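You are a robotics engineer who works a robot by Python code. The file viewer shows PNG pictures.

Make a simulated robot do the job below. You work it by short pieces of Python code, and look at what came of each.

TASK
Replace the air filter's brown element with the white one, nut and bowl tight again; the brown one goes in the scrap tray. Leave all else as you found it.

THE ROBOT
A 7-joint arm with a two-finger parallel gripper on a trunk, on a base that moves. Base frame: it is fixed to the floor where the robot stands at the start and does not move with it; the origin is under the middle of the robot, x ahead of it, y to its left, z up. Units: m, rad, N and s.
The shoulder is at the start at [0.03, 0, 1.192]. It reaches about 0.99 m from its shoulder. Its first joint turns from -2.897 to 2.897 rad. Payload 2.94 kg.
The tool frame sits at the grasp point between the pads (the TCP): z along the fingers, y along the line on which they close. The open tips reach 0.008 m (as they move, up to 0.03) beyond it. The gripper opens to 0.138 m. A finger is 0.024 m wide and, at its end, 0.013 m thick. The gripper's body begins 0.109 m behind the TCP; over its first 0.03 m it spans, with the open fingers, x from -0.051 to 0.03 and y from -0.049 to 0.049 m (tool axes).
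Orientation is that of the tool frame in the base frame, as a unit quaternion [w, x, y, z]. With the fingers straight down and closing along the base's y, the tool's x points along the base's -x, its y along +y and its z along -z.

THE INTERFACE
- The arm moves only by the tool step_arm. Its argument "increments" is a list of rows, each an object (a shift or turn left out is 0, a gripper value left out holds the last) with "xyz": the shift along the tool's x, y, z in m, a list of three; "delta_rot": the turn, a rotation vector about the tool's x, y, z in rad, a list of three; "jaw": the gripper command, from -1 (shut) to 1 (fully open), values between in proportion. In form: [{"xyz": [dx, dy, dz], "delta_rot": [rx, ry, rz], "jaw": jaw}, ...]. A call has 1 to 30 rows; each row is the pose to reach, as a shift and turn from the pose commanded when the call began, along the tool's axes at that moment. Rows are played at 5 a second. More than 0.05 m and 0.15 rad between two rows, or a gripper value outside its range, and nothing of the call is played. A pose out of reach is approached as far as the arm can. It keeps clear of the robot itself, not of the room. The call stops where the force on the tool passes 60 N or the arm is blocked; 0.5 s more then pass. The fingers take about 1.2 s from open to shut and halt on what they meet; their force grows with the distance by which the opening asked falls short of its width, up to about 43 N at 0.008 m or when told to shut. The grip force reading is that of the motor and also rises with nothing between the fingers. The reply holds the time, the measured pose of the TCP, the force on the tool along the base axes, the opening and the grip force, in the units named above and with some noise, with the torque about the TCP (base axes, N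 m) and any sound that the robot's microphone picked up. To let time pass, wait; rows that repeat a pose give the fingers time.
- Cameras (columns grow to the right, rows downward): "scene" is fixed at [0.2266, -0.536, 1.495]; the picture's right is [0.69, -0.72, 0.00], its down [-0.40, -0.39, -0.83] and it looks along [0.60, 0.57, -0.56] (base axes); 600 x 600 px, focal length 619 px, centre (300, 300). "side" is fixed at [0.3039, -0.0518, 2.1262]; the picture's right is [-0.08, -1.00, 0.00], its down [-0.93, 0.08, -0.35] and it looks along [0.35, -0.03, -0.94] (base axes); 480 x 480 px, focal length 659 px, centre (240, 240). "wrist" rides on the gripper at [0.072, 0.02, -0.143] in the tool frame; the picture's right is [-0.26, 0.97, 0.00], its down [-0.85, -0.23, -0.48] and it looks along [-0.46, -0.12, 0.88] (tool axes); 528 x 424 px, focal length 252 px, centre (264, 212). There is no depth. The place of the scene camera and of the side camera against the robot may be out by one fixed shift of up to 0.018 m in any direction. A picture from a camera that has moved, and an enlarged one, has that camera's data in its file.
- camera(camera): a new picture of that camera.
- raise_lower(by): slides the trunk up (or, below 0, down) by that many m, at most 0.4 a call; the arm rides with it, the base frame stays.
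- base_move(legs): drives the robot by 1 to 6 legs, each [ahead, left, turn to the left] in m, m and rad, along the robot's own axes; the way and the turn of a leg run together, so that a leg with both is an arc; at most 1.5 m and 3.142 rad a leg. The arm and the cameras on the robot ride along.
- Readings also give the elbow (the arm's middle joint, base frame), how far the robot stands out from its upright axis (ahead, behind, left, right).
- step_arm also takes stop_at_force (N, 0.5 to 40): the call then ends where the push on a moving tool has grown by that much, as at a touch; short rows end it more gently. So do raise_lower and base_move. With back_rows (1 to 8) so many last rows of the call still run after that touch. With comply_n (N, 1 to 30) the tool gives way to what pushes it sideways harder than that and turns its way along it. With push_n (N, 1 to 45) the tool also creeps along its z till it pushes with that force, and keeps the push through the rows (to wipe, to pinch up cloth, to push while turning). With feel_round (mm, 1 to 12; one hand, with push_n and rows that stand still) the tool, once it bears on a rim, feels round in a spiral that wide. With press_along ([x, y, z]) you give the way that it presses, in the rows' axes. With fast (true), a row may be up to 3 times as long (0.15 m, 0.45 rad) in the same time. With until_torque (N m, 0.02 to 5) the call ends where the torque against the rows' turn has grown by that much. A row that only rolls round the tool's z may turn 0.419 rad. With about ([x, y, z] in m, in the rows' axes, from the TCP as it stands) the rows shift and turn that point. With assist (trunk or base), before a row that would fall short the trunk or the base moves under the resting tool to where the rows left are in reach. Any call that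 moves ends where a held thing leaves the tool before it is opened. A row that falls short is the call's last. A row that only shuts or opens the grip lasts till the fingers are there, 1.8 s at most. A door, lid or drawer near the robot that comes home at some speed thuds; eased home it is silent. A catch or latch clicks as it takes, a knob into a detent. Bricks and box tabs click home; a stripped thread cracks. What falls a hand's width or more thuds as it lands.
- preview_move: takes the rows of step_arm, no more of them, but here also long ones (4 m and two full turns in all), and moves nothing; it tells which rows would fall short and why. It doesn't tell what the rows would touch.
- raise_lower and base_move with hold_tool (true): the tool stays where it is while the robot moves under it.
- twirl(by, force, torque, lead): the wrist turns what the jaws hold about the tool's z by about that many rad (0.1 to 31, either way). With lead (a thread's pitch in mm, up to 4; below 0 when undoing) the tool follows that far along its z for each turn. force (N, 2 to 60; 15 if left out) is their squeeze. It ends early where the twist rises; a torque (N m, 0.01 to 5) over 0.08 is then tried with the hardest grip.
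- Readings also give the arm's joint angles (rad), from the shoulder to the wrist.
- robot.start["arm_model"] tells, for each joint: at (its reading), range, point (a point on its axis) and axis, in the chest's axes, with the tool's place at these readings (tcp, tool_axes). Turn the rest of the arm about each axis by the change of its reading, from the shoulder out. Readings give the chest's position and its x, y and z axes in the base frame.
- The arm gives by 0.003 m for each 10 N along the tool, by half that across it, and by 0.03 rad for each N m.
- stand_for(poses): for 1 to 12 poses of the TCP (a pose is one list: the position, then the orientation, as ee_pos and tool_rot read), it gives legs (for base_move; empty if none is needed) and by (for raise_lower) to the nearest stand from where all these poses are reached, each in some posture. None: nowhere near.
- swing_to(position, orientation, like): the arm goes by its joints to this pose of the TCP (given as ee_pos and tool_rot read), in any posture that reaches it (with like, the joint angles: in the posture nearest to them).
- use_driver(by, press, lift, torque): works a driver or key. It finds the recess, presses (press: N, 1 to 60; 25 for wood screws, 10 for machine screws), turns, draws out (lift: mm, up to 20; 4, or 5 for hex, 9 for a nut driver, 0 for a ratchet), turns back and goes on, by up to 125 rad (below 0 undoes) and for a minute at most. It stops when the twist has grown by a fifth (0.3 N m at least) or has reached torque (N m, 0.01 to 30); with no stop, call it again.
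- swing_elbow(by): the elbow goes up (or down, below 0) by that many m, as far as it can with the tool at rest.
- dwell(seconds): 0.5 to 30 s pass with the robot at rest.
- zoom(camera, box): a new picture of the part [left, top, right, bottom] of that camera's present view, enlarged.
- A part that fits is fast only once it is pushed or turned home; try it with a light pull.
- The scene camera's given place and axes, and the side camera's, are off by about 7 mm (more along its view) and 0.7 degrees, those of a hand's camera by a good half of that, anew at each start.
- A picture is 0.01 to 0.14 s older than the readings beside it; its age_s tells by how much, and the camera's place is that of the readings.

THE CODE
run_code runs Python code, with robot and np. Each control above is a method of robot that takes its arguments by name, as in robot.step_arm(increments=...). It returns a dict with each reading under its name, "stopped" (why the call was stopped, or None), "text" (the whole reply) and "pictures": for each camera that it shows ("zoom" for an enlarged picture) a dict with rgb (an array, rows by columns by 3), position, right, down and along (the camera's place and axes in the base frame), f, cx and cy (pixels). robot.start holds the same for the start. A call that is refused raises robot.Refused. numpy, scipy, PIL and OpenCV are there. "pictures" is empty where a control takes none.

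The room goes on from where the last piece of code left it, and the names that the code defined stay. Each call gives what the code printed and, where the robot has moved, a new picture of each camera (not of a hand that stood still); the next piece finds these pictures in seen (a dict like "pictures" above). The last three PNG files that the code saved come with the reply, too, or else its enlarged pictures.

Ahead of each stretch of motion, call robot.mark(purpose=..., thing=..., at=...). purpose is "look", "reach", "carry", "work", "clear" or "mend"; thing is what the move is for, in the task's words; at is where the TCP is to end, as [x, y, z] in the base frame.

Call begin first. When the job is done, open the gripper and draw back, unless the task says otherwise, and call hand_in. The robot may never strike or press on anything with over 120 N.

Request:
begin()

```text
The code runs in /workdir/runs/start0.
clock: 0.0
ee_pos: [0.4682, 0.0033, 1.1392]
tool_rot: [0.0, 0.0, 1.0, 0.0]
wrist_force: [-0.1, 0.3, -0.3]
torque: [0.02, -0.04, 0.01]
opening: 0.1379
grasp_force: 0.1
joint angles: [-0.143, 0.218, -0.159, 1.815, 0.038, 1.11, -0.028]
elbow: [0.1403, 0.0125, 1.5385]
trunk travel left (down, up): [-0.412, 0.042]
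robot x, y, heading: [0.0017, 0.0012, 0.002]
stands out: [0.52, 0.283, 0.283, 0.283]
chest position: [0.0007, 0.0001, 1.1915]
chest axes: [[1.0, 0.0, 0.0], [0.0, 1.0, 0.0], [0.0, 0.0, 1.0]]
at 0 s; pictures: scene, wrist, side
```

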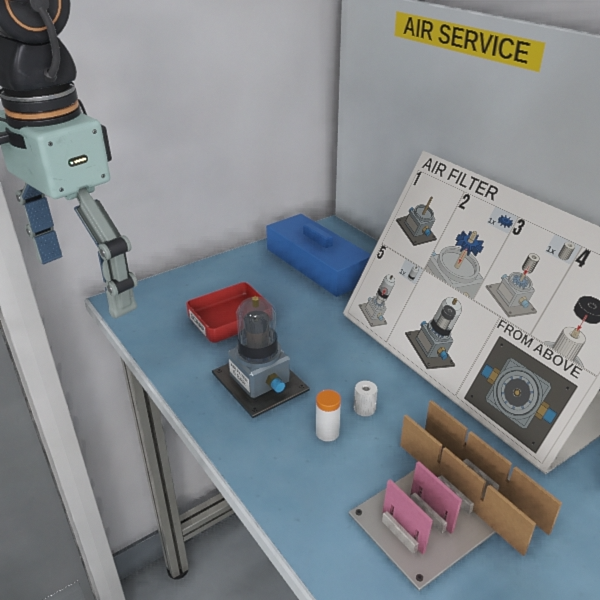

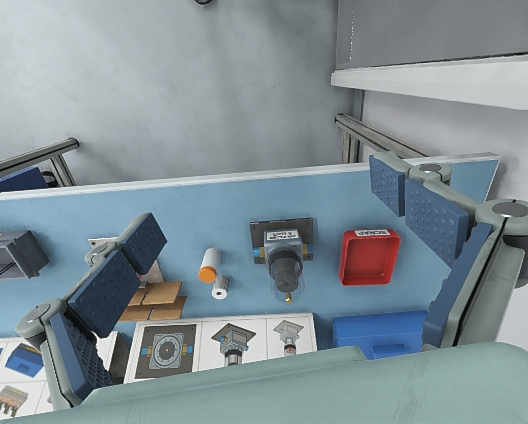

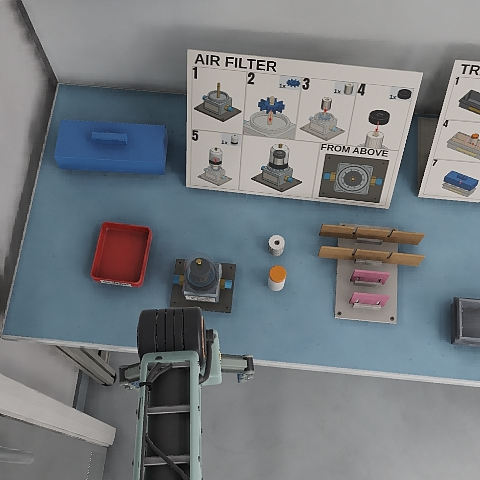

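```python
from PIL import Image
import json
def save(p,name): Image.fromarray(np.asarray(p['rgb']).astype(np.uint8)).save(name)
z1=robot.zoom(camera='side',box=[180,40,430,215])['pictures']['zoom']; save(z1,'a.png')
z2=robot.zoom(camera='scene',box=[200,285,330,425])['pictures']['zoom']; save(z2,'b.png')
z3=robot.zoom(camera='scene',box=[340,140,600,470])['pictures']['zoom']; save(z3,'c.png')
for z in (z1,z2,z3): print({k:(v if k!='rgb' else v.shape) for k,v in z.items()})
print(robot.start.keys()); print(robot.start['arm_model'])
```

```text
{'position': array([ 0.3039, -0.0518,  2.1262]), 'right': array([-0.0837, -0.9965,  0.    ]), 'down': array([-0.9341,  0.0784, -0.3482]), 'along': array([ 0.347 , -0.0291, -0.9374]), 'f': 1266.0, 'cx': 115.2, 'cy': 456.0, 'age_s': 0.06, 'rgb': (480, 480, 3)}
{'position': array([ 0.2266, -0.536 ,  1.495 ]), 'right': array([ 0.6933, -0.7207,  0.    ]), 'down': array([-0.4027, -0.3874, -0.8293]), 'along': array([ 0.5976,  0.575 , -0.5588]), 'f': 2651.0, 'cx': 450.0, 'cy': 64.3, 'age_s': 0.103, 'rgb': (600, 600, 3)}
{'position': array([ 0.2266, -0.536 ,  1.495 ]), 'right': array([ 0.6933, -0.7207,  0.    ]), 'down': array([-0.4027, -0.3874, -0.8293]), 'along': array([ 0.5976,  0.575 , -0.5588]), 'f': 1124.7, 'cx': 54.5, 'cy': 290.9, 'age_s': 0.103, 'rgb': (600, 600, 3)}
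dict_keys(['stopped', 'text', 'clock', 'ee_pos', 'tool_rot', 'wrist_force', 'torque', 'opening', 'grasp_force', 'joint angles', 'elbow', 'trunk travel left (down, up)', 'robot x, y, heading', 'stands out', 'chest position', 'chest axes', 'pictures', 'arm_model'])
{'at': [-0.14312, 0.21869, -0.15848, 1.81584, 0.0384, 1.11003, -0.02862], 'range': [[-2.86234, 2.86234], [-1.46608, 2.05949], [-2.56563, 2.56563], [0.03491, 2.56563], [-2.86234, 2.86234], [-2.00713, 2.00713], [-3.00197, 3.00197]], 'point': [[0.03, 0.0, -0.14], [0.03, 0.0, 0.0], [0.0532, 0.0033, 0.1054], [0.1407, 0.0105, 0.3441], [0.2562, 0.0085, 0.3249], [0.4693, 0.0024, 0.2191], [0.4693, 0.0025, 0.1491]], 'axis': [[0.0, 0.0, -1.0], [-0.1427, 0.9898, 0.0], [0.2147, 0.031, 0.9762], [0.0115, 0.9993, -0.0342], [0.8954, -0.0255, -0.4446], [0.0286, 0.9996, 0.0002], [0.0, 0.0002, -1.0]], 'slides': [False, False, False, False, False, False, False], 'tcp': [0.4693, 0.0025, -0.0529], 'tool_axes': [[-1.0, 0.0, 0.0], [0.0, 1.0, 0.0002], [0.0, 0.0002, -1.0]]}
at 0 s; pictures: a.png, b.png, c.png
```

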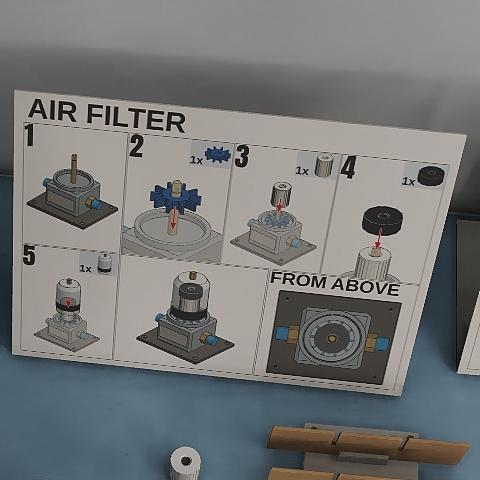

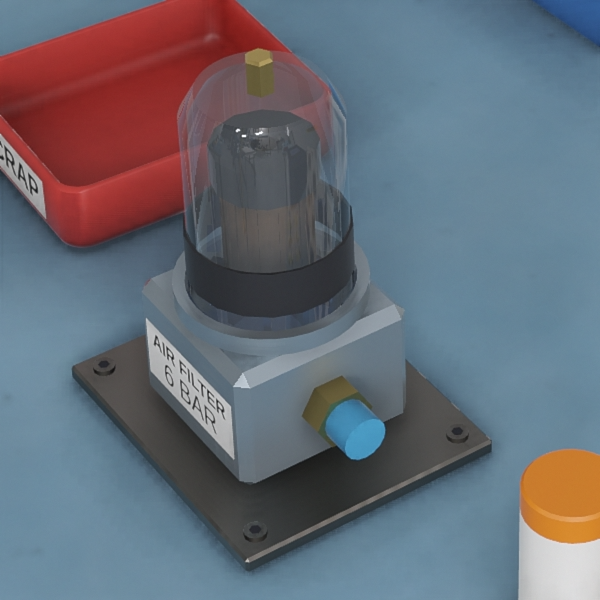

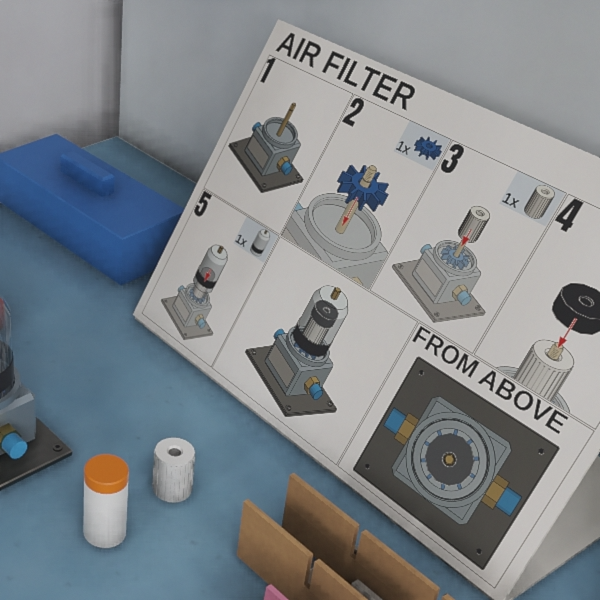

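```python
Z={}
def zm(cam,box,name):
    z=robot.zoom(camera=cam,box=box)['pictures']['zoom']; save(z,name+'.png'); Z[name]=z
    print(name,{k:(v if k!='rgb' else v.shape) for k,v in z.items()}); return z
zm('side',[160,240,245,325],'a');zm('wrist',[240,210,340,310],'b');zm('side',[240,222,315,297],'c')
```

```text
a {'position': array([ 0.3039, -0.0518,  2.1262]), 'right': array([-0.0837, -0.9965,  0.    ]), 'down': array([-0.9341,  0.0784, -0.3482]), 'along': array([ 0.347 , -0.0291, -0.9374]), 'f': 3723.6, 'cx': 451.8, 'cy': -0.0, 'age_s': 0.06, 'rgb': (480, 480, 3)}
b {'position': array([0.3968, 0.0231, 1.2818]), 'right': array([ 2.631e-01,  9.648e-01, -6.000e-04]), 'down': array([ 0.849 , -0.2312,  0.4752]), 'along': array([ 0.4584, -0.1255, -0.8798]), 'f': 1070.6, 'cx': 153.8, 'cy': 8.5, 'age_s': 0.053, 'rgb': (424, 528, 3)}
c {'position': array([ 0.3039, -0.0518,  2.1262]), 'right': array([-0.0837, -0.9965,  0.    ]), 'down': array([-0.9341,  0.0784, -0.3482]), 'along': array([ 0.347 , -0.0291, -0.9374]), 'f': 4220.1, 'cx': 0.0, 'cy': 115.2, 'age_s': 0.06, 'rgb': (480, 480, 3)}
at 0 s; pictures: a.png, b.png, c.png
```

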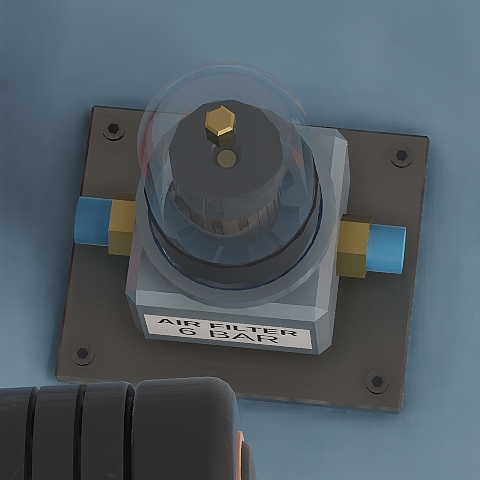

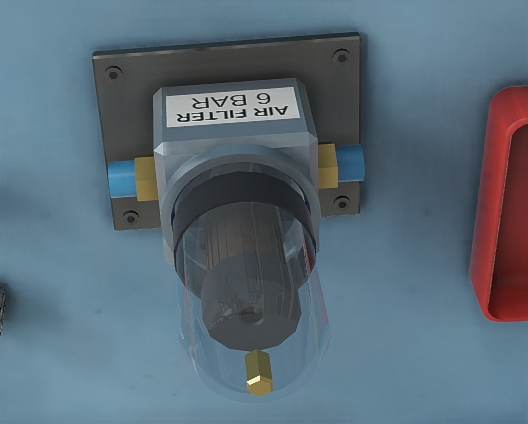

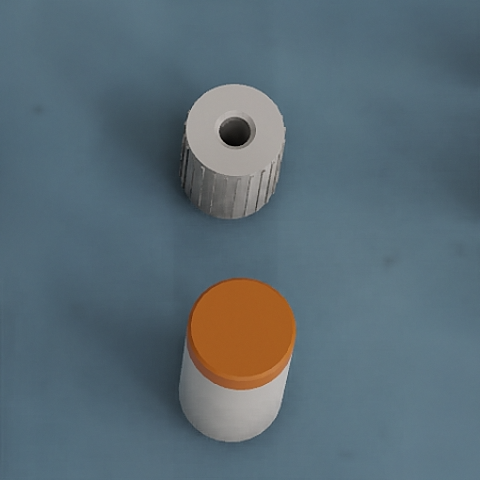

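```python
Z['fs']=Z['a'];Z['fw']=Z['b'];Z['es']=Z['c'];Z['fc']=z2
zm('scene',[300,355,400,455],'a');zm('wrist',[180,235,255,310],'b');zm('side',[75,210,165,300],'c')
Z['ec']=Z['a'];Z['ew']=Z['b'];Z['ts']=Z['c']
def ray(p,u,v):
    d=np.array(p['along'])+np.array(p['right'])*(u-p['cx'])/p['f']+np.array(p['down'])*(v-p['cy'])/p['f']
    return np.array(p['position']),d/np.linalg.norm(d)
def tri(*obs):
    A=np.zeros((3,3));b=np.zeros(3);rs=[ray(*o) for o in obs]
    for o,d in rs:
        M=np.eye(3)-np.outer(d,d);A+=M;b+=M@o
    x=np.linalg.solve(A,b)
    return x.round(4),[round(float(np.linalg.norm(np.cross(x-o,d))),4) for o,d in rs]
def onz(p,u,v,z):
    o,d=ray(p,u,v);return o+d*(z-o[2])/d[2]
def proj(p,x):
    d=np.array(x)-p['position'];z=d@p['along'];return np.array([p['cx']+p['f']*(d@p['right'])/z,p['cy']+p['f']*(d@p['down'])/z])
fs,fw,fc=Z['fs'],Z['fw'],Z['fc']
print('hex top',tri((fs,220,120),(fw,259.5,386),(fc,259,56)))
print('screw -x +y',tri((fs,82,354),(fw,342,56),(fc,104,365)))
print('screw -x -y',tri((fs,377,382),(fw,113,73),(fc,255,529)))
print('screw +x -y',tri((fs,402,156),(fw,131,218),(fc,457,432)))
print('screw +x +y',tri((fs,113,129),(fw,342,204)))
```

```text
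a {'position': array([ 0.2266, -0.536 ,  1.495 ]), 'right': array([ 0.6933, -0.7207,  0.    ]), 'down': array([-0.4027, -0.3874, -0.8293]), 'along': array([ 0.5976,  0.575 , -0.5588]), 'f': 3711.4, 'cx': 0.0, 'cy': -330.0, 'age_s': 0.103, 'rgb': (600, 600, 3)}
b {'position': array([0.3968, 0.0231, 1.2818]), 'right': array([ 2.631e-01,  9.648e-01, -6.000e-04]), 'down': array([ 0.849 , -0.2312,  0.4752]), 'along': array([ 0.4584, -0.1255, -0.8798]), 'f': 1427.4, 'cx': 526.9, 'cy': -130.0, 'age_s': 0.053, 'rgb': (424, 528, 3)}
c {'position': array([ 0.3039, -0.0518,  2.1262]), 'right': array([-0.0837, -0.9965,  0.    ]), 'down': array([-0.9341,  0.0784, -0.3482]), 'along': array([ 0.347 , -0.0291, -0.9374]), 'f': 3516.8, 'cx': 880.0, 'cy': 160.0, 'age_s': 0.06, 'rgb': (480, 480, 3)}
hex top (array([ 0.6775, -0.0143,  1.0313]), [0.0038, 0.0041, 0.005])
screw -x +y (array([0.6462, 0.0416, 0.8918]), [0.0059, 0.0041, 0.006])
screw -x -y (array([ 0.6275, -0.0564,  0.893 ]), [0.0045, 0.0025, 0.0056])
screw +x -y (array([ 0.7071, -0.0709,  0.8917]), [0.0038, 0.0029, 0.0053])
screw +x +y (array([0.7223, 0.0279, 0.8915]), [0.0039, 0.0039])
at 0 s; pictures: a.png, b.png, c.png
```

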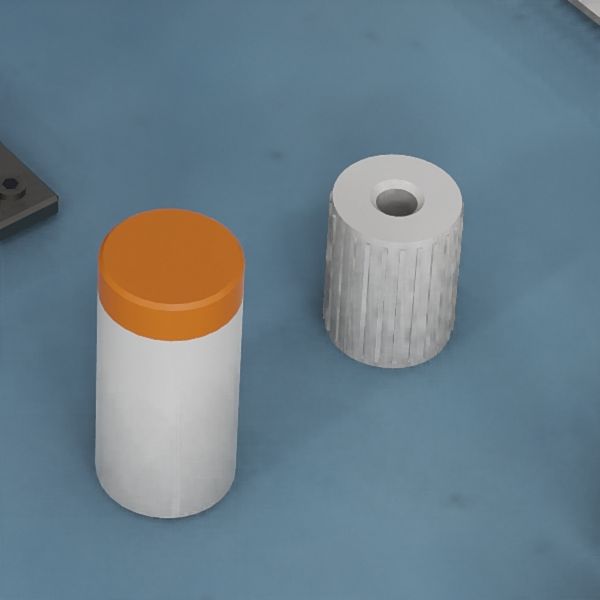

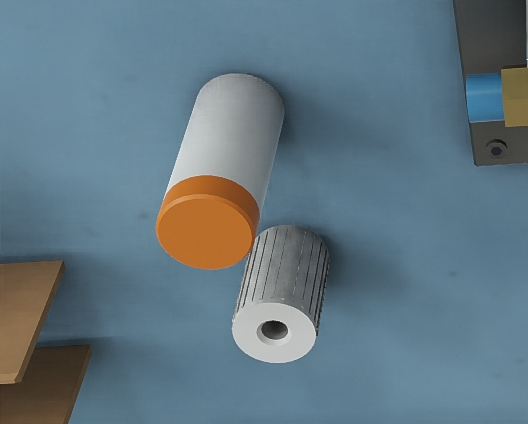

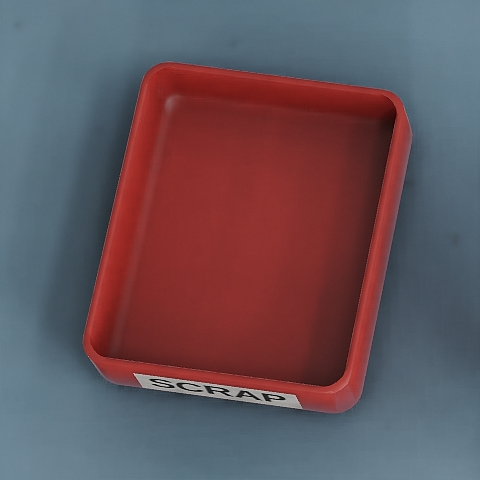

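```python
es,ew,ec,ts=Z['es'],Z['ew'],Z['ec'],Z['ts']
print('elem top',tri((es,235,130),(ew,274.5,332.5),(ec,397.5,197.5)))
print('bottle top',tri((es,243,328),(ew,205,235),(ec,171,256)))
def dep(p,x): return (np.array(x)-p['position'])@p['along']
E=tri((es,235,130),(ew,274.5,332.5),(ec,397.5,197.5))[0]
print('elem dia',98*dep(es,E)/es['f'],131*dep(ec,E)/ec['f'],84*dep(ew,E)/ew['f'])
# heights along axis in scene cam
def onaxis(p,u,v,xy,r=0):
    o,d=ray(p,u,v); h=d[:2]/np.linalg.norm(d[:2]); t=((np.array(xy)-o[:2])@h-r)/np.linalg.norm(d[:2]); return o+d*t
Es=onz(ec,397.5,197.5,E[2])
print('elem bottom',onaxis(ec,388,367,Es[:2],0.014))
H=onz(fc,259,56,1.0313);print(H)
print('bowl dia',169*dep(fc,[.677,-.014,1.0])/fc['f'],'band',172*dep(fc,[.677,-.014,.96])/fc['f'],'ring',198*dep(fc,[.677,-.014,.945])/fc['f'],'nut',112*dep(fc,[.677,-.014,1.0])/fc['f'],'el',91*dep(fc,[.677,-.014,.97])/fc['f'])
for n,u,v,r in [('hexbot',260,96,.004),('band top',271,273,.027),('band bot',272,318,.027),('ring top',273,339,.032),('ring bot',273,354,.032),('nut top',263,137,0),('nut bot',266,209,.0175),('dome edge',264,165,.026)]:
    print(n,onaxis(fc,u,v,H[:2],r).round(4))
sc=robot.start['pictures']['scene'];sd=robot.start['pictures']['side'];wr=robot.start['pictures']['wrist']
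for u,v in [(150,62),(402,90),(345,395),(82,360)]: print(onz(ts,u,v,0.915).round(3))
for u,v in [(345,230),(400,229),(390,286),(338,285)]: print(onz(wr,u,v,0.915).round(3))
for u,v in [(187,187),(390,208),(0,337),(480,381),(165,173),(320,232),(335,318)]: print(onz(sd,u,v,0.885).round(3))
print('card top L',tri((sd,188,50),(sc,424,152)))
print('card bot L',tri((sd,187,187),(sc,344,314)))
zm('side',[185,60,305,180],'a');zm('side',[290,75,420,205],'b');zm('scene',[395,280,495,380],'c')
```

```text
elem top (array([ 0.7409, -0.1615,  0.9221]), [0.0024, 0.0026, 0.0047])
bottle top (array([ 0.6704, -0.1548,  0.9479]), [0.0026, 0.0018, 0.0042])
elem dia 0.0298069599725125 0.029748714959314547 0.02926916855821774
elem bottom [ 0.73614217 -0.17007544  0.88252141]
[ 0.68421924 -0.01232905  1.0313    ]
bowl dia 0.05392668493398718 band 0.056334187431158055 ring 0.0654758619087137 nut 0.03573839474915126 el 0.02961289801584308
hexbot [ 0.6814 -0.0151  1.0188]
band top [ 0.6668 -0.033   0.9657]
band bot [ 0.6665 -0.0327  0.9472]
ring top [ 0.6632 -0.0365  0.9426]
ring bot [ 0.6631 -0.0363  0.9363]
nut top [ 0.6842 -0.0123  1.    ]
nut bot [ 0.6726 -0.0254  0.9843]
dome edge [ 0.667  -0.0318  1.0078]
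[0.814 0.177 0.915]
[0.795 0.085 0.915]
[0.679 0.109 0.915]
[0.7   0.203 0.915]
[0.658 0.096 0.915]
[0.681 0.187 0.915]
[0.812 0.166 0.915]
[0.783 0.068 0.915]
[0.889 0.009 0.885]
[ 0.807 -0.402  0.885]
[0.605 0.382 0.885]
[ 0.447 -0.512  0.885]
[0.925 0.053 0.885]
[ 0.767 -0.253  0.885]
[ 0.589 -0.259  0.885]
card top L (array([ 1.0396, -0.0221,  1.1412]), [0.003, 0.003])
card bot L (array([0.8919, 0.0065, 0.8879]), [0.0045, 0.0045])
a {'position': array([ 0.3039, -0.0518,  2.1262]), 'right': array([-0.0837, -0.9965,  0.    ]), 'down': array([-0.9341,  0.0784, -0.3482]), 'along': array([ 0.347 , -0.0291, -0.9374]), 'f': 2637.6, 'cx': 220.0, 'cy': 720.0, 'age_s': 0.06, 'rgb': (480, 480, 3)}
b {'position': array([ 0.3039, -0.0518,  2.1262]), 'right': array([-0.0837, -0.9965,  0.    ]), 'down': array([-0.9341,  0.0784, -0.3482]), 'along': array([ 0.347 , -0.0291, -0.9374]), 'f': 2434.7, 'cx': -184.6, 'cy': 609.2, 'age_s': 0.06, 'rgb': (480, 480, 3)}
c {'position': array([ 0.2266, -0.536 ,  1.495 ]), 'right': array([ 0.6933, -0.7207,  0.    ]), 'down': array([-0.4027, -0.3874, -0.8293]), 'along': array([ 0.5976,  0.575 , -0.5588]), 'f': 3711.4, 'cx': -570.0, 'cy': 120.0, 'age_s': 0.103, 'rgb': (600, 600, 3)}
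at 0 s; pictures: a.png, b.png, c.png
```

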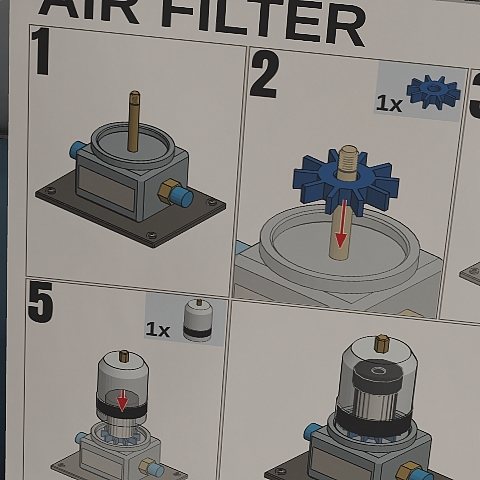

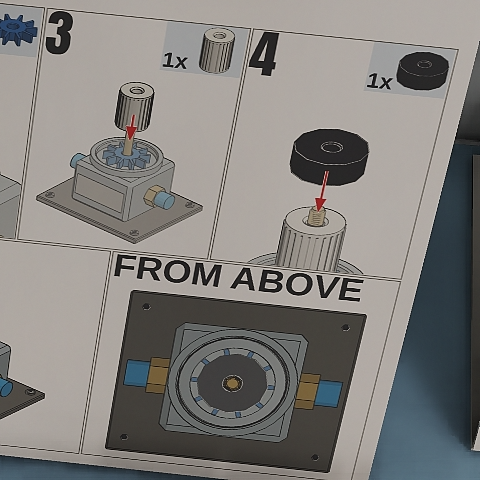

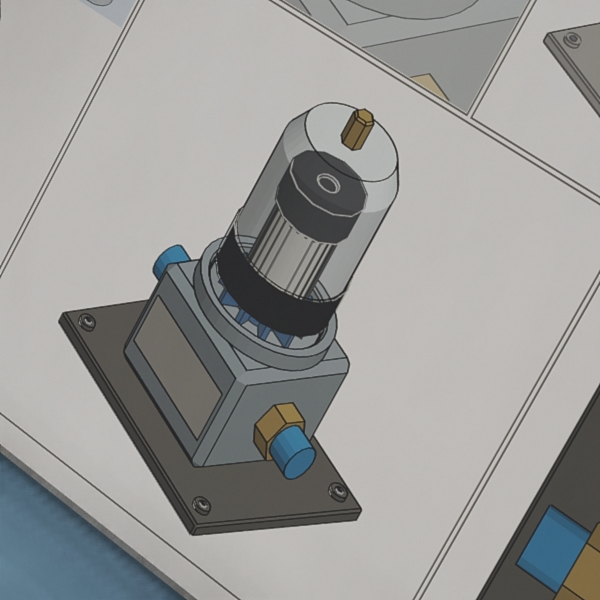

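```python
q0=[0,0,1,0]
poses=[[.677,-.014,1.0]+q0,[.677,-.014,1.1]+q0,[.741,-.1615,.925]+q0,[.741,-.1615,1.06]+q0,[.74,.135,.93]+q0,[.6,-.12,.92]+q0,[.79,-.04,.92]+q0]
print(robot.stand_for(poses=poses))
print(robot.stand_for(poses=poses[:-1]))
print('door frame foot',onz(wr,333,78,0),onz(sd,113,435,0),'table leg',onz(wr,340,120,0),onz(sd,107,380,0),onz(wr,73,143,0),onz(sc,178,573,0))
print('table edge wrist',[onz(wr,u,v,.883).round(3) for u,v in [(0,194),(250,172),(498,153)]])
print('card bottom wrist',[onz(wr,u,v,.883).round(3) for u,v in [(313,313),(137,321)]])
zm('wrist',[0,180,220,400],'a');zm('wrist',[330,130,528,350],'b')
```

```text
{'stopped': None, 'text': 'legs: [[0.225, 0.0, 0.0]]\nby: 0.0', 'legs': [[0.225, 0.0, 0.0]], 'by': 0.0, 'pictures': {}}
{'stopped': None, 'text': 'legs: [[0.225, 0.0, 0.0]]\nby: 0.0', 'legs': [[0.225, 0.0, 0.0]], 'by': 0.0, 'pictures': {}}
door frame foot [0.48707824 0.31842372 0.        ] [0.48146709 0.32834746 0.        ] table leg [0.67461496 0.32633202 0.        ] [0.65196963 0.34457939 0.        ] [ 0.43157289 -0.98299301  0.        ] [0.68433512 0.34693167 0.        ]
table edge wrist [array([ 0.45 , -0.465,  0.883]), array([ 0.526, -0.036,  0.883]), array([0.599, 0.354, 0.883])]
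card bottom wrist [array([0.888, 0.005, 0.883]), array([ 0.806, -0.397,  0.883])]
a {'position': array([0.3968, 0.0231, 1.2818]), 'right': array([ 2.631e-01,  9.648e-01, -6.000e-04]), 'down': array([ 0.849 , -0.2312,  0.4752]), 'along': array([ 0.4584, -0.1255, -0.8798]), 'f': 486.6, 'cx': 508.8, 'cy': 61.7, 'age_s': 0.053, 'rgb': (424, 528, 3)}
b {'position': array([0.3968, 0.0231, 1.2818]), 'right': array([ 2.631e-01,  9.648e-01, -6.000e-04]), 'down': array([ 0.849 , -0.2312,  0.4752]), 'along': array([ 0.4584, -0.1255, -0.8798]), 'f': 486.6, 'cx': 19.2, 'cy': 158.0, 'age_s': 0.053, 'rgb': (424, 528, 3)}
at 0 s; pictures: scene, wrist, side, a.png, b.png
```

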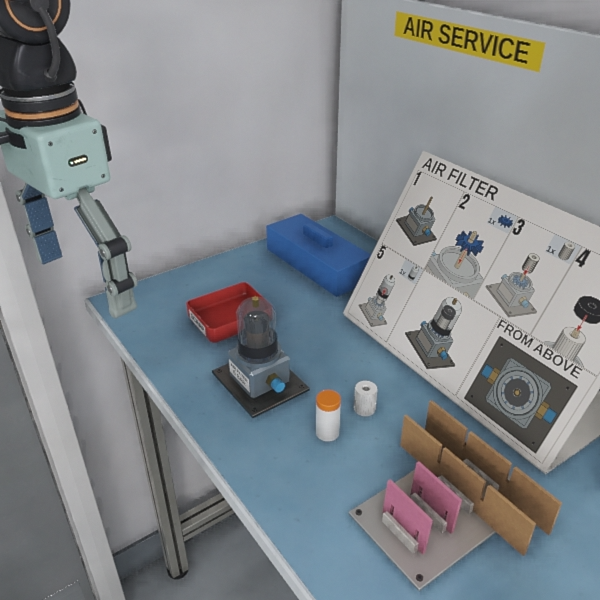

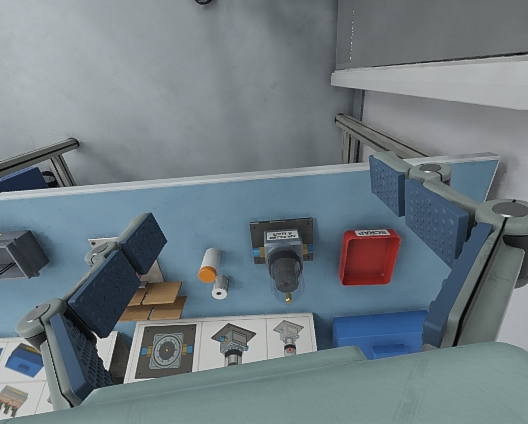

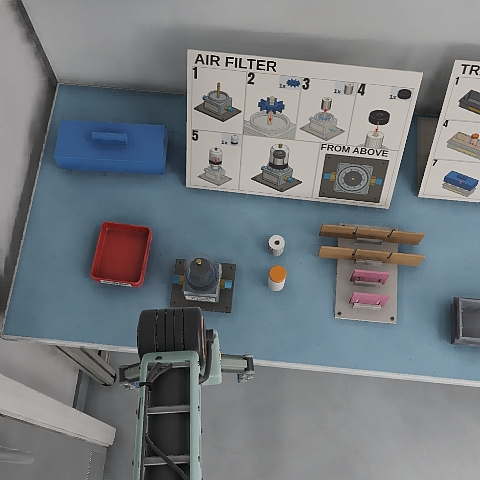

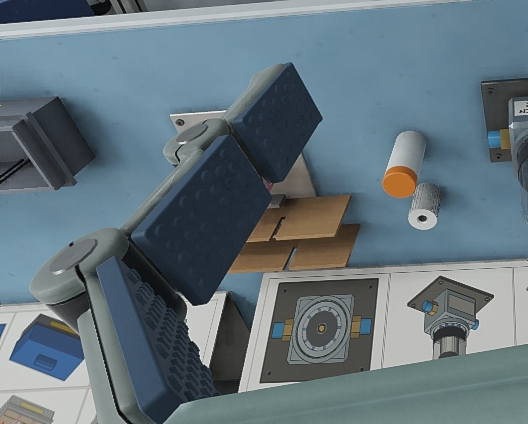

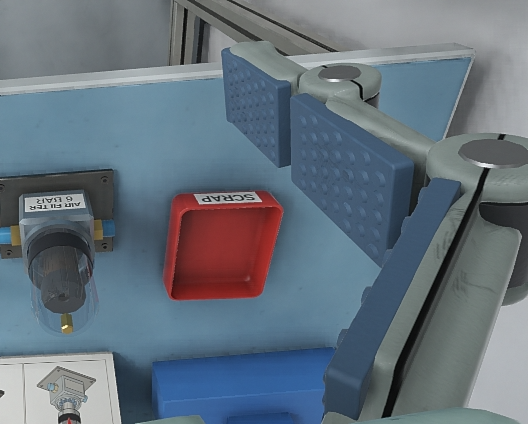

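```python
from scipy.spatial.transform import Rotation as Rot
robot.mark(purpose='reach',thing='bowl',at=[0.668,-0.013,1.139])
R=robot.base_move(legs=[[0.2,-0.016,0]]);print(R['text'])
zm('wrist',[170,60,370,260],'a');Z['w1']=Z['a']
```

```text
clock: 1.9
ee_pos: [0.6689, -0.0144, 1.1388]
tool_rot: [0.0, 0.0, 1.0, 0.0]
wrist_force: [0.2, 0.5, 0.1]
torque: [0.01, -0.01, 0.01]
opening: 0.1379
grasp_force: 0.0
joint angles: [-0.143, 0.218, -0.159, 1.815, 0.038, 1.11, -0.028]
elbow: [0.3387, -0.0054, 1.5384]
trunk travel left (down, up): [-0.412, 0.042]
robot x, y, heading: [0.1992, -0.0169, 0.003]
stands out: [0.521, 0.283, 0.283, 0.283]
chest position: [0.1992, -0.0162, 1.1912]
chest axes: [[1.0, -0.0001, -0.0003], [0.0001, 1.0, 0.0], [0.0003, 0.0, 1.0]]
a {'position': array([0.5956, 0.0067, 1.2818]), 'right': array([2.619e-01, 9.651e-01, 3.000e-04]), 'down': array([ 0.8486, -0.2304,  0.4761]), 'along': array([ 0.4596, -0.1244, -0.8794]), 'f': 535.3, 'cx': 251.3, 'cy': 322.2, 'age_s': 0.031, 'rgb': (424, 528, 3)}
at 2 s; pictures: scene, wrist, side, a.png
```

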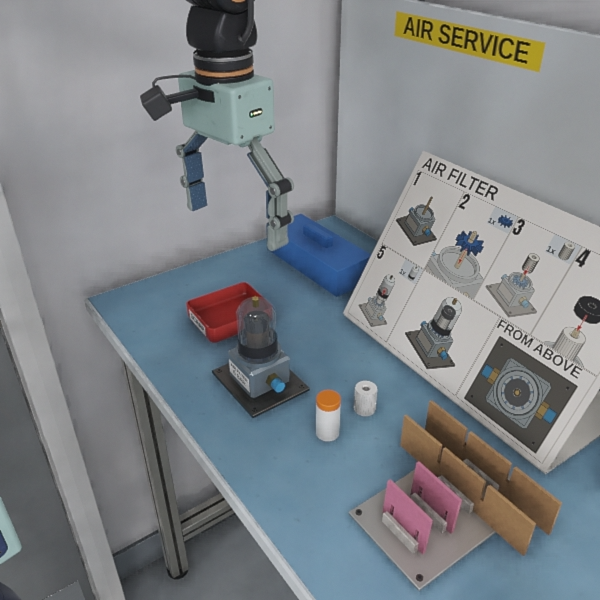

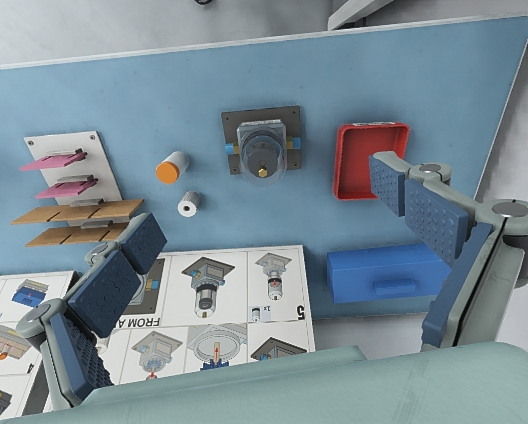

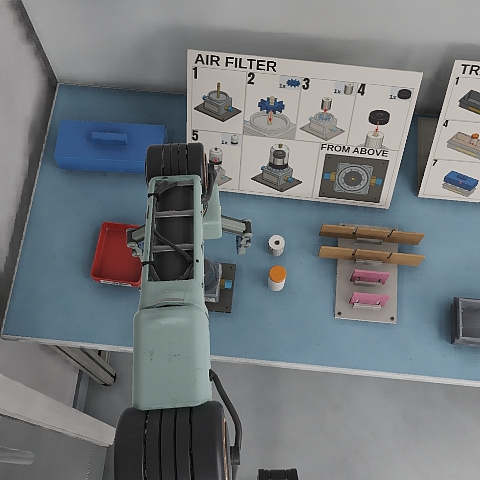

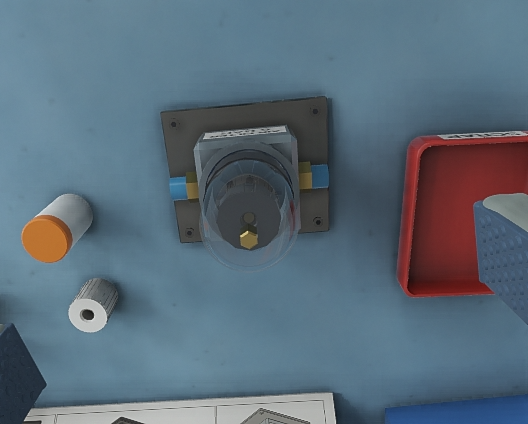

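```python
R1=R
Z['fw1']=zm('wrist',[215,100,310,195],'a');Z['fl0']=zm('wrist',[105,200,185,280],'b');Z['fr0']=zm('wrist',[355,143,435,223],'c')
```

```text
a {'position': array([0.5956, 0.0067, 1.2818]), 'right': array([2.619e-01, 9.651e-01, 3.000e-04]), 'down': array([ 0.8486, -0.2304,  0.4761]), 'along': array([ 0.4596, -0.1244, -0.8794]), 'f': 1126.9, 'cx': 270.7, 'cy': 499.9, 'age_s': 0.031, 'rgb': (424, 528, 3)}
b {'position': array([0.5956, 0.0067, 1.2818]), 'right': array([2.619e-01, 9.651e-01, 3.000e-04]), 'down': array([ 0.8486, -0.2304,  0.4761]), 'along': array([ 0.4596, -0.1244, -0.8794]), 'f': 1338.2, 'cx': 894.7, 'cy': 63.6, 'age_s': 0.031, 'rgb': (424, 528, 3)}
c {'position': array([0.5956, 0.0067, 1.2818]), 'right': array([2.619e-01, 9.651e-01, 3.000e-04]), 'down': array([ 0.8486, -0.2304,  0.4761]), 'along': array([ 0.4596, -0.1244, -0.8794]), 'f': 1338.2, 'cx': -430.3, 'cy': 365.7, 'age_s': 0.031, 'rgb': (424, 528, 3)}
at 2 s; pictures: a.png, b.png, c.png
```

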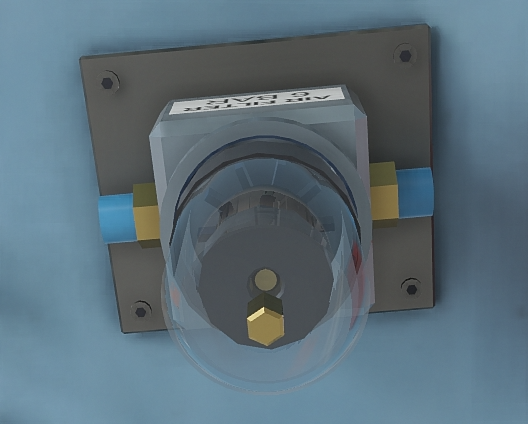

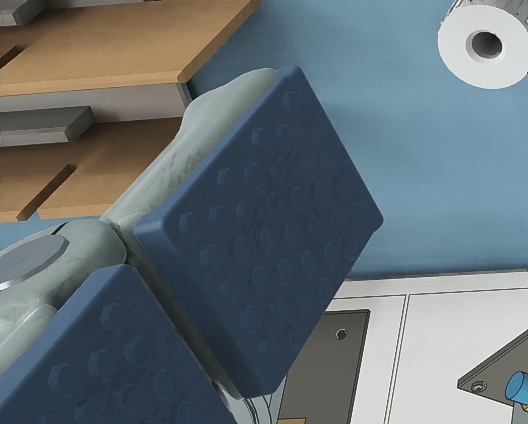

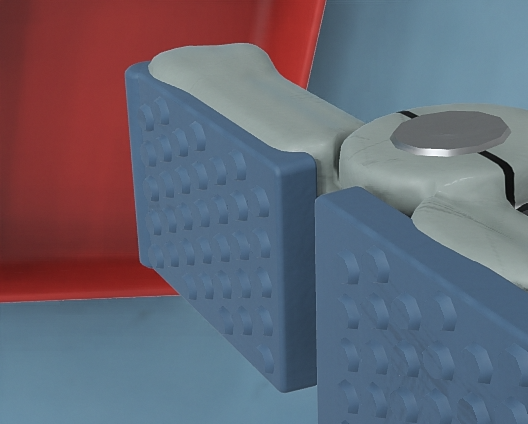

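```python
Z['ew1']=zm('wrist',[145,148,220,223],'a');Z['gc1']=zm('scene',[170,135,310,275],'b')
```

```text
a {'position': array([0.5956, 0.0067, 1.2818]), 'right': array([2.619e-01, 9.651e-01, 3.000e-04]), 'down': array([ 0.8486, -0.2304,  0.4761]), 'along': array([ 0.4596, -0.1244, -0.8794]), 'f': 1427.4, 'cx': 724.7, 'cy': 361.8, 'age_s': 0.031, 'rgb': (424, 528, 3)}
b {'position': array([ 0.2266, -0.536 ,  1.495 ]), 'right': array([ 0.6933, -0.7207,  0.    ]), 'down': array([-0.4027, -0.3874, -0.8293]), 'along': array([ 0.5976,  0.575 , -0.5588]), 'f': 2651.0, 'cx': 557.1, 'cy': 707.1, 'age_s': 0.081, 'rgb': (600, 600, 3)}
at 2 s; pictures: a.png, b.png
```

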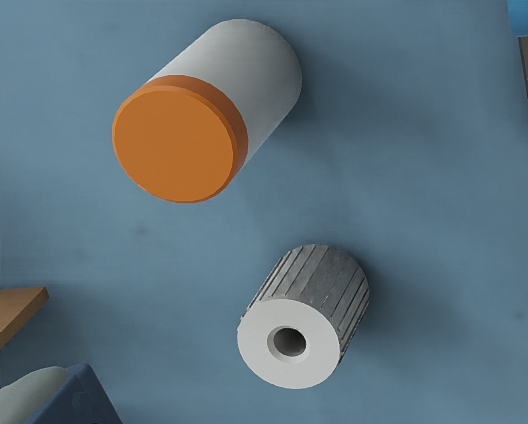

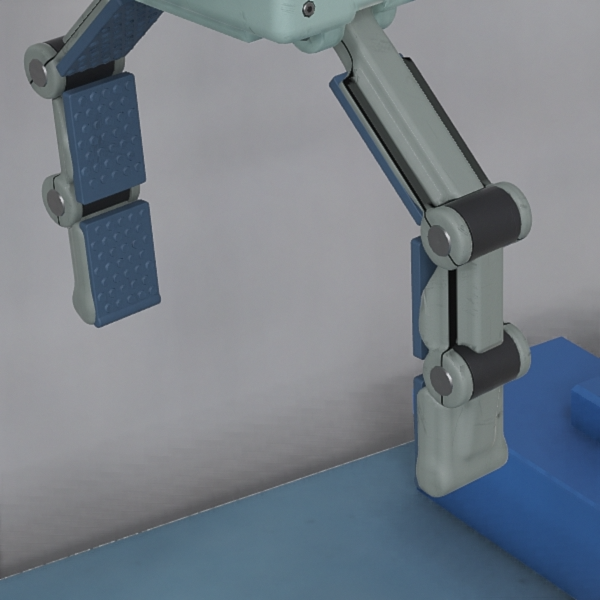

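```python
fw1,ew1=Z['fw1'],Z['ew1']
print('hex',tri((fw,259.5,386),(fw1,266,328)))
S=[tri((fw,342,56),(fw1,405,55.5)),tri((fw,113,73),(fw1,107,83)),tri((fw,131,218),(fw1,140.5,312)),tri((fw,342,204),(fw1,412,289.5))]
for s in S:print(s)
print('mid',np.mean([s[0] for s in S],0))
print('elem',tri((ew,274.5,332.5),(ew1,287.5,343)),'bottle',tri((ew,205,235),(ew1,174,146)))
def Rm(r): q=r['tool_rot'];return Rot.from_quat([q[1],q[2],q[3],q[0]]).as_matrix()
def totool(p,r):
    M=Rm(r);q=dict(p);q['position']=M.T@(p['position']-np.array(r['ee_pos']))
    for k in('right','down','along'):q[k]=M.T@p[k]
    return q
def ony(p,u,v,y):
    o,d=ray(p,u,v);return o+d*(y-o[1])/d[1]
L=totool(Z['fl0'],R1);Rr=totool(Z['fr0'],R1);print(L['position'],R1['ee_pos'],R1['tool_rot'])
for u,v in[(300,67),(384,220),(160,222),(275,393)]:print(ony(L,u,v,-.069).round(4))
for u,v in[(125,70),(140,263),(280,165),(283,392)]:print(ony(Rr,u,v,.069).round(4))
```

```text
hex (array([ 0.6867, -0.0187,  1.0183]), [0.0004, 0.0004])
(array([0.6557, 0.0386, 0.8717]), [0.0006, 0.0006])
(array([ 0.6374, -0.0624,  0.8718]), [0.0006, 0.0006])
(array([ 0.7183, -0.0769,  0.8732]), [0.0006, 0.0006])
(array([0.7366, 0.0237, 0.8733]), [0.0003, 0.0003])
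mid [ 0.687   -0.01925  0.8725 ]
elem (array([ 0.751 , -0.1687,  0.9078]), [0.0006, 0.0006]) bottle (array([ 0.6798, -0.162 ,  0.9336]), [0.0003, 0.0003])
[ 0.0733  0.0211 -0.143 ] [0.6689, -0.0144, 1.1388] [0.0, 0.0, 1.0, 0.0]
[ 0.0171 -0.069  -0.0001]
[-0.0063 -0.069  -0.0001]
[ 0.0183 -0.069  -0.0342]
[-0.0052 -0.069  -0.0336]
[0.0175 0.069  0.0012]
[-0.0063  0.069   0.001 ]
[ 0.0199  0.069  -0.0352]
[-0.0032  0.069  -0.0349]
at 2 s; pictures: none, as the robot has not moved
```

```python
for i in range(5):
    r=robot.camera(camera='wrist');p=r['pictures']['wrist'];print(p['position'],p['right'],p['along'],p['f'],r.get('ee_pos'),r.get('tool_rot'))
print(r['text'])
```

```text
[0.5956 0.0067 1.2818] [2.619e-01 9.651e-01 3.000e-04] [ 0.4596 -0.1244 -0.8794] 252.5 None None
[0.5956 0.0067 1.2818] [2.619e-01 9.651e-01 3.000e-04] [ 0.4596 -0.1244 -0.8794] 252.5 None None
[0.5956 0.0067 1.2818] [2.619e-01 9.651e-01 3.000e-04] [ 0.4596 -0.1244 -0.8794] 252.5 None None
[0.5956 0.0067 1.2818] [2.619e-01 9.651e-01 3.000e-04] [ 0.4596 -0.1244 -0.8794] 252.5 None None
[0.5956 0.0067 1.2818] [2.619e-01 9.651e-01 3.000e-04] [ 0.4596 -0.1244 -0.8794] 252.5 None None
taken
at 2 s; pictures: none, as the robot has not moved
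```

```python
from scipy.optimize import least_squares
R0=robot.start
# nominal mount from given data
Mt=np.diag([-1.,1,-1])
def CM(p): return np.array([p['right'],p['down'],p['along']]).T
Cm=Rot.from_matrix([Mt.T@CM(fw),Mt.T@CM(fw1)]).mean().as_matrix(); cm=np.array([.072,.02,-.143])
print(Cm.T)
def toolpose(p):
    M=Rot.from_matrix(CM(p)@Cm.T).as_matrix();return p['position']-M@cm,M
OBS=[]
def ob(cam,p,**k):
    for n,(u,v) in k.items(): OBS.append((cam,{a:b for a,b in p.items() if a!='rgb'},n,u,v))
ob('w',fw,hex=(259.5,386),s1=(342,56),s2=(113,73),s3=(131,218),s4=(342,204))
ob('w',fw1,hex=(266,328),s1=(405,55.5),s2=(107,83),s3=(140.5,312),s4=(412,289.5))
ob('d',fs,hex=(220,120),s1=(82,354),s2=(377,382),s3=(402,156),s4=(113,129))
ob('c',fc,hex=(259,56),s1=(104,365),s2=(255,529),s3=(457,432))
ob('w',ew,el=(274.5,332.5),bt=(205,235));ob('w',ew1,el=(287.5,343),bt=(174,146));ob('d',es,el=(235,130),bt=(243,328));ob('c',ec,el=(397.5,197.5),bt=(171,256))
FO=[] # finger obs: cam, picture, (tool pos, M), sx, sy, opening, key, u, v
tp1=toolpose(fw1)
for sx,sy,p,u,v in[(1,-1,Z['fl0'],300,67),(-1,-1,Z['fl0'],384,220),(1,1,Z['fr0'],125,70),(-1,1,Z['fr0'],140,263)]:FO.append(('w',p,tp1,sx,sy,.138,u,v))
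for sx,sy,u,v in[(1,1,99,327),(-1,1,160,303)]:FO.append(('c',Z['gc1'],tp1,sx,sy,.138,u,v))
def fix(cam,p,x=None):
    x=X if x is None else x
    q=dict(p);C=CM(p)
    if cam=='w':
        t,M=toolpose(p);q['position']=p['position']+M@x[0:3];C=C@Rot.from_rotvec(x[3:6]).as_matrix()
    else:
        i=6 if cam=='c' else 12;q['position']=p['position']+x[i:i+3]+x[18:21];C=C@Rot.from_rotvec(x[i+3:i+6]).as_matrix()
    q['right'],q['down'],q['along']=C.T;return q
def BA(verbose=True):
    global X,P
    names=sorted({o[2] for o in OBS});ops=sorted({f[5] for f in FO if f[5]<.137})
    x0=np.concatenate([np.zeros(21)]+[tri(*[(o[1],o[3],o[4]) for o in OBS if o[2]==n])[0] for n in names]+[np.full(len(ops),.025)])
    def res(x):
        r=list(x[0:3]/.004)+list(x[3:6]/.006)+list(x[6:9]/.007)+list(x[9:12]/.01)+list(x[12:15]/.007)+list(x[15:18]/.01)+list(x[18:21]/.01)
        for cam,p,n,u,v in OBS:
            i=21+3*names.index(n);q=fix(cam,p,x);r+=list((proj(q,x[i:i+3])-[u,v])*dep(q,x[i:i+3])/q['f']/.0005)
        for cam,p,(t,M),sx,sy,op,u,v in FO:
            z=.008 if op>.137 else x[21+3*len(names)+ops.index(op)]
            w=t+M@[sx*.0117,sy*op/2,z];q=fix(cam,p,x);r+=list((proj(q,w)-[u,v])*dep(q,w)/q['f']/.0005)
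        return np.array(r)
    s=least_squares(res,x0,x_scale=.01);X=s.x[:21];P={n:s.x[21+3*i:24+3*i] for i,n in enumerate(names)}
    sd_=np.sqrt(np.diag(np.linalg.inv(s.jac.T@s.jac)))
    if verbose:
        print(X.round(4));print('rms',np.sqrt(np.mean(s.fun**2)),'max',np.abs(s.fun).max(),'tips',ops,s.x[21+3*len(names):].round(4))
        for i,n in enumerate(names):print(n,P[n].round(4),sd_[21+3*i:24+3*i].round(4))
        print('screw mid',np.mean([P['s%d'%i] for i in(1,2,3,4)],0).round(4))
    return s
s=BA();print(s.fun.round(1))
```

```text
[[-2.62472225e-01  9.64939538e-01  1.35191012e-04]
 [-8.48794929e-01 -2.30813203e-01 -4.75681021e-01]
 [-4.58972221e-01 -1.24967805e-01  8.79617842e-01]]
[-0.0041  0.0011  0.0074 -0.0011  0.002   0.0063 -0.0006 -0.0064  0.0033
 -0.0093 -0.0035  0.0009  0.0027  0.0026 -0.0071  0.0056  0.001   0.0029
  0.0042 -0.0077 -0.0077]
rms 0.44758422727049413 max 1.8530036496666529 tips [] []
bt [ 0.6844 -0.161   0.9246] [0.0008 0.001  0.0015]
el [ 0.7562 -0.1681  0.8986] [0.0008 0.0011 0.0017]
hex [ 0.6912 -0.0174  1.0115] [0.0006 0.0006 0.001 ]
s1 [0.6607 0.0407 0.8653] [0.0009 0.001  0.0013]
s2 [ 0.6417 -0.0599  0.8659] [0.0009 0.001  0.0013]
s3 [ 0.7227 -0.0751  0.8659] [0.0009 0.001  0.0016]
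s4 [0.7412 0.0255 0.867 ] [0.001  0.001  0.0021]
screw mid [ 0.6916 -0.0172  0.866 ]
[-1.   0.3  1.9 -0.2  0.3  1.  -0.1 -0.9  0.5 -0.9 -0.4  0.1  0.4  0.4
 -1.   0.6  0.1  0.3  0.4 -0.8 -0.8  0.1  0.2 -0.2  0.3  0.2  1.  -0.3
 -0.2  0.4 -0.  -0.1  0.2  0.5 -0.   0.2 -0.5  0.1 -0.3 -0.2 -0.2 -0.1
  0.1  0.3 -0.   0.1  0.1 -0.1 -0.1  0.2 -0.2 -0.1  0.2 -0.2  0.2 -0.1
  0.5  0.2 -0.2 -0.4 -0.4 -0.2 -0.7  0.3  0.6 -0.4  0.5  0.1  0.1 -0.6
  0.1 -0.3 -0.1  0.3 -0.3  0.1  0.1  0.4 -0.1 -0.3  0.2 -0.2 -0.7  0.3
  0.  -0.  -0.4]
at 2 s; pictures: none, as the robot has not moved
```

```python
def Myaw(psi): return Mt@Rot.from_rotvec([0,0,psi]).as_matrix()
def J(w): return float(np.clip(2*w/0.138-1,-1,1))
CMD={}
def sync():
    p=robot.camera(camera='wrist')['pictures']['wrist'];t,M=toolpose(p);CMD['t']=t;CMD['M']=M;return t,M
def pose():
    p=robot.camera(camera='wrist')['pictures']['wrist'];t,M=toolpose(p);return t.round(4),Rot.from_matrix(Mt.T@M).as_rotvec().round(4),M[:,2].round(4)
def mkrows(pts,psi=None,w=None,w0=None,step=.03,rstep=.13,blend=.03,ease=True,M1=None,rspan=(0,1)):
    t0,M0=CMD['t'],CMD['M']
    if M1 is None: M1=M0 if psi is None else Myaw(psi)
    W=[t0]+[np.array(p,float) for p in pts];path=[W[0]]
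    for i in range(1,len(W)-1):
        a,b,c=W[i-1:i+2];la,lc=np.linalg.norm(a-b),np.linalg.norm(c-b);r=min(blend,la/2,lc/2)
        p0=b+(a-b)*r/la;p2=b+(c-b)*r/lc
        path+=[(1-s)**2*p0+2*s*(1-s)*b+s*s*p2 for s in np.linspace(0,1,9)]
    path=np.array(path+[W[-1]]);d=np.r_[0,np.cumsum(np.linalg.norm(np.diff(path,axis=0),axis=1))]
    rv=Rot.from_matrix(M0.T@M1).as_rotvec()
    k=1.35 if ease else 1
    n=max(2,int(np.ceil(k*max(d[-1]/step,np.linalg.norm(rv)/rstep/(rspan[1]-rspan[0])))));assert n<=30,n
    rows=[]
    for i in range(1,n+1):
        s=i/n
        if ease: s=0.4*s+0.6*(1-np.cos(np.pi*s))/2
        p=np.array([np.interp(s*d[-1],d,path[:,j]) for j in range(3)])
        sr=np.clip((s-rspan[0])/(rspan[1]-rspan[0]),0,1)
        row={'xyz':[float(v) for v in M0.T@(p-t0)],'delta_rot':[float(v) for v in rv*sr]}
        if w is not None: row['jaw']=J(w if w0 is None else w0+(w-w0)*s)
        rows.append(row)
    return rows,W[-1],M1
def show(r): print({k:r.get(k) for k in('stopped','clock','ee_pos','wrist_force','torque','opening','grasp_force')},'j7',r['joint angles'][-1]);print('\n'.join(l for l in r['text'].split('\n') if l.split(':')[0] not in('clock','ee_pos','tool_rot','wrist_force','torque','opening','grasp_force','joint angles','elbow','trunk travel left (down, up)','robot x, y, heading','stands out','chest position','chest axes')))
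def go(pts,psi=None,w=None,w0=None,step=.03,rstep=.13,blend=.03,ease=True,M1=None,rspan=(0,1),extra=[],**kw):
    global R
    rows,t1,M1=mkrows(pts,psi,w,w0,step,rstep,blend,ease,M1,rspan)
    rows+=[dict(rows[-1],**e) for e in extra]
    R=robot.step_arm(increments=rows,**kw);show(R)
    if R['stopped'] or 'push_n' in kw or 'comply_n' in kw: sync()
    else: CMD['t'],CMD['M']=t1,M1
    print('cmd',CMD['t'].round(4),'pose',*pose());return R
print(sync())
robot.mark(purpose='reach',thing='bowl',at=[0.690,-0.017,1.06])
go([[.690,-.017,1.06]],psi=0.8,w=.084)
Z['fw2']=zm('wrist',[165,95,345,275],'a');tp2=toolpose(Z['fw2'])
Z['gc2']=zm('scene',[195,215,335,355],'b')
```

```text
(array([ 0.6676992 , -0.01321255,  1.13883778]), array([[-9.99999624e-01, -6.19633830e-04,  6.07253657e-04],
       [-6.19451966e-04,  9.99999763e-01,  2.99628788e-04],
       [-6.07439173e-04,  2.99252511e-04, -9.99999771e-01]]))
{'stopped': None, 'clock': 4.0, 'ee_pos': [0.692, -0.0158, 1.0596], 'wrist_force': [-0.2, -0.3, 0.4], 'torque': [-0.03, 0.03, -0.04], 'opening': 0.0844, 'grasp_force': 0.1} j7 0.7
joints allow a turn about the tool's z of: [3.142, -4.712]
cmd [ 0.69  -0.017  1.06 ] pose [ 0.6916 -0.0166  1.0601] [0.0019 0.0009 0.8061] [-0.0015 -0.0014 -1.    ]
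a {'position': array([0.6564, 0.0494, 1.2031]), 'right': array([ 0.8781,  0.4786, -0.0021]), 'down': array([ 0.4218, -0.7716,  0.4761]), 'along': array([ 0.2263, -0.4189, -0.8794]), 'f': 594.8, 'cx': 285.2, 'cy': 275.6, 'age_s': 0.035, 'rgb': (424, 528, 3)}
b {'position': array([ 0.2266, -0.536 ,  1.495 ]), 'right': array([ 0.6933, -0.7207,  0.    ]), 'down': array([-0.4027, -0.3874, -0.8293]), 'along': array([ 0.5976,  0.575 , -0.5588]), 'f': 2651.0, 'cx': 450.0, 'cy': 364.3, 'age_s': 0.051, 'rgb': (600, 600, 3)}
at 4 s; pictures: scene, wrist, side, a.png, b.png
```

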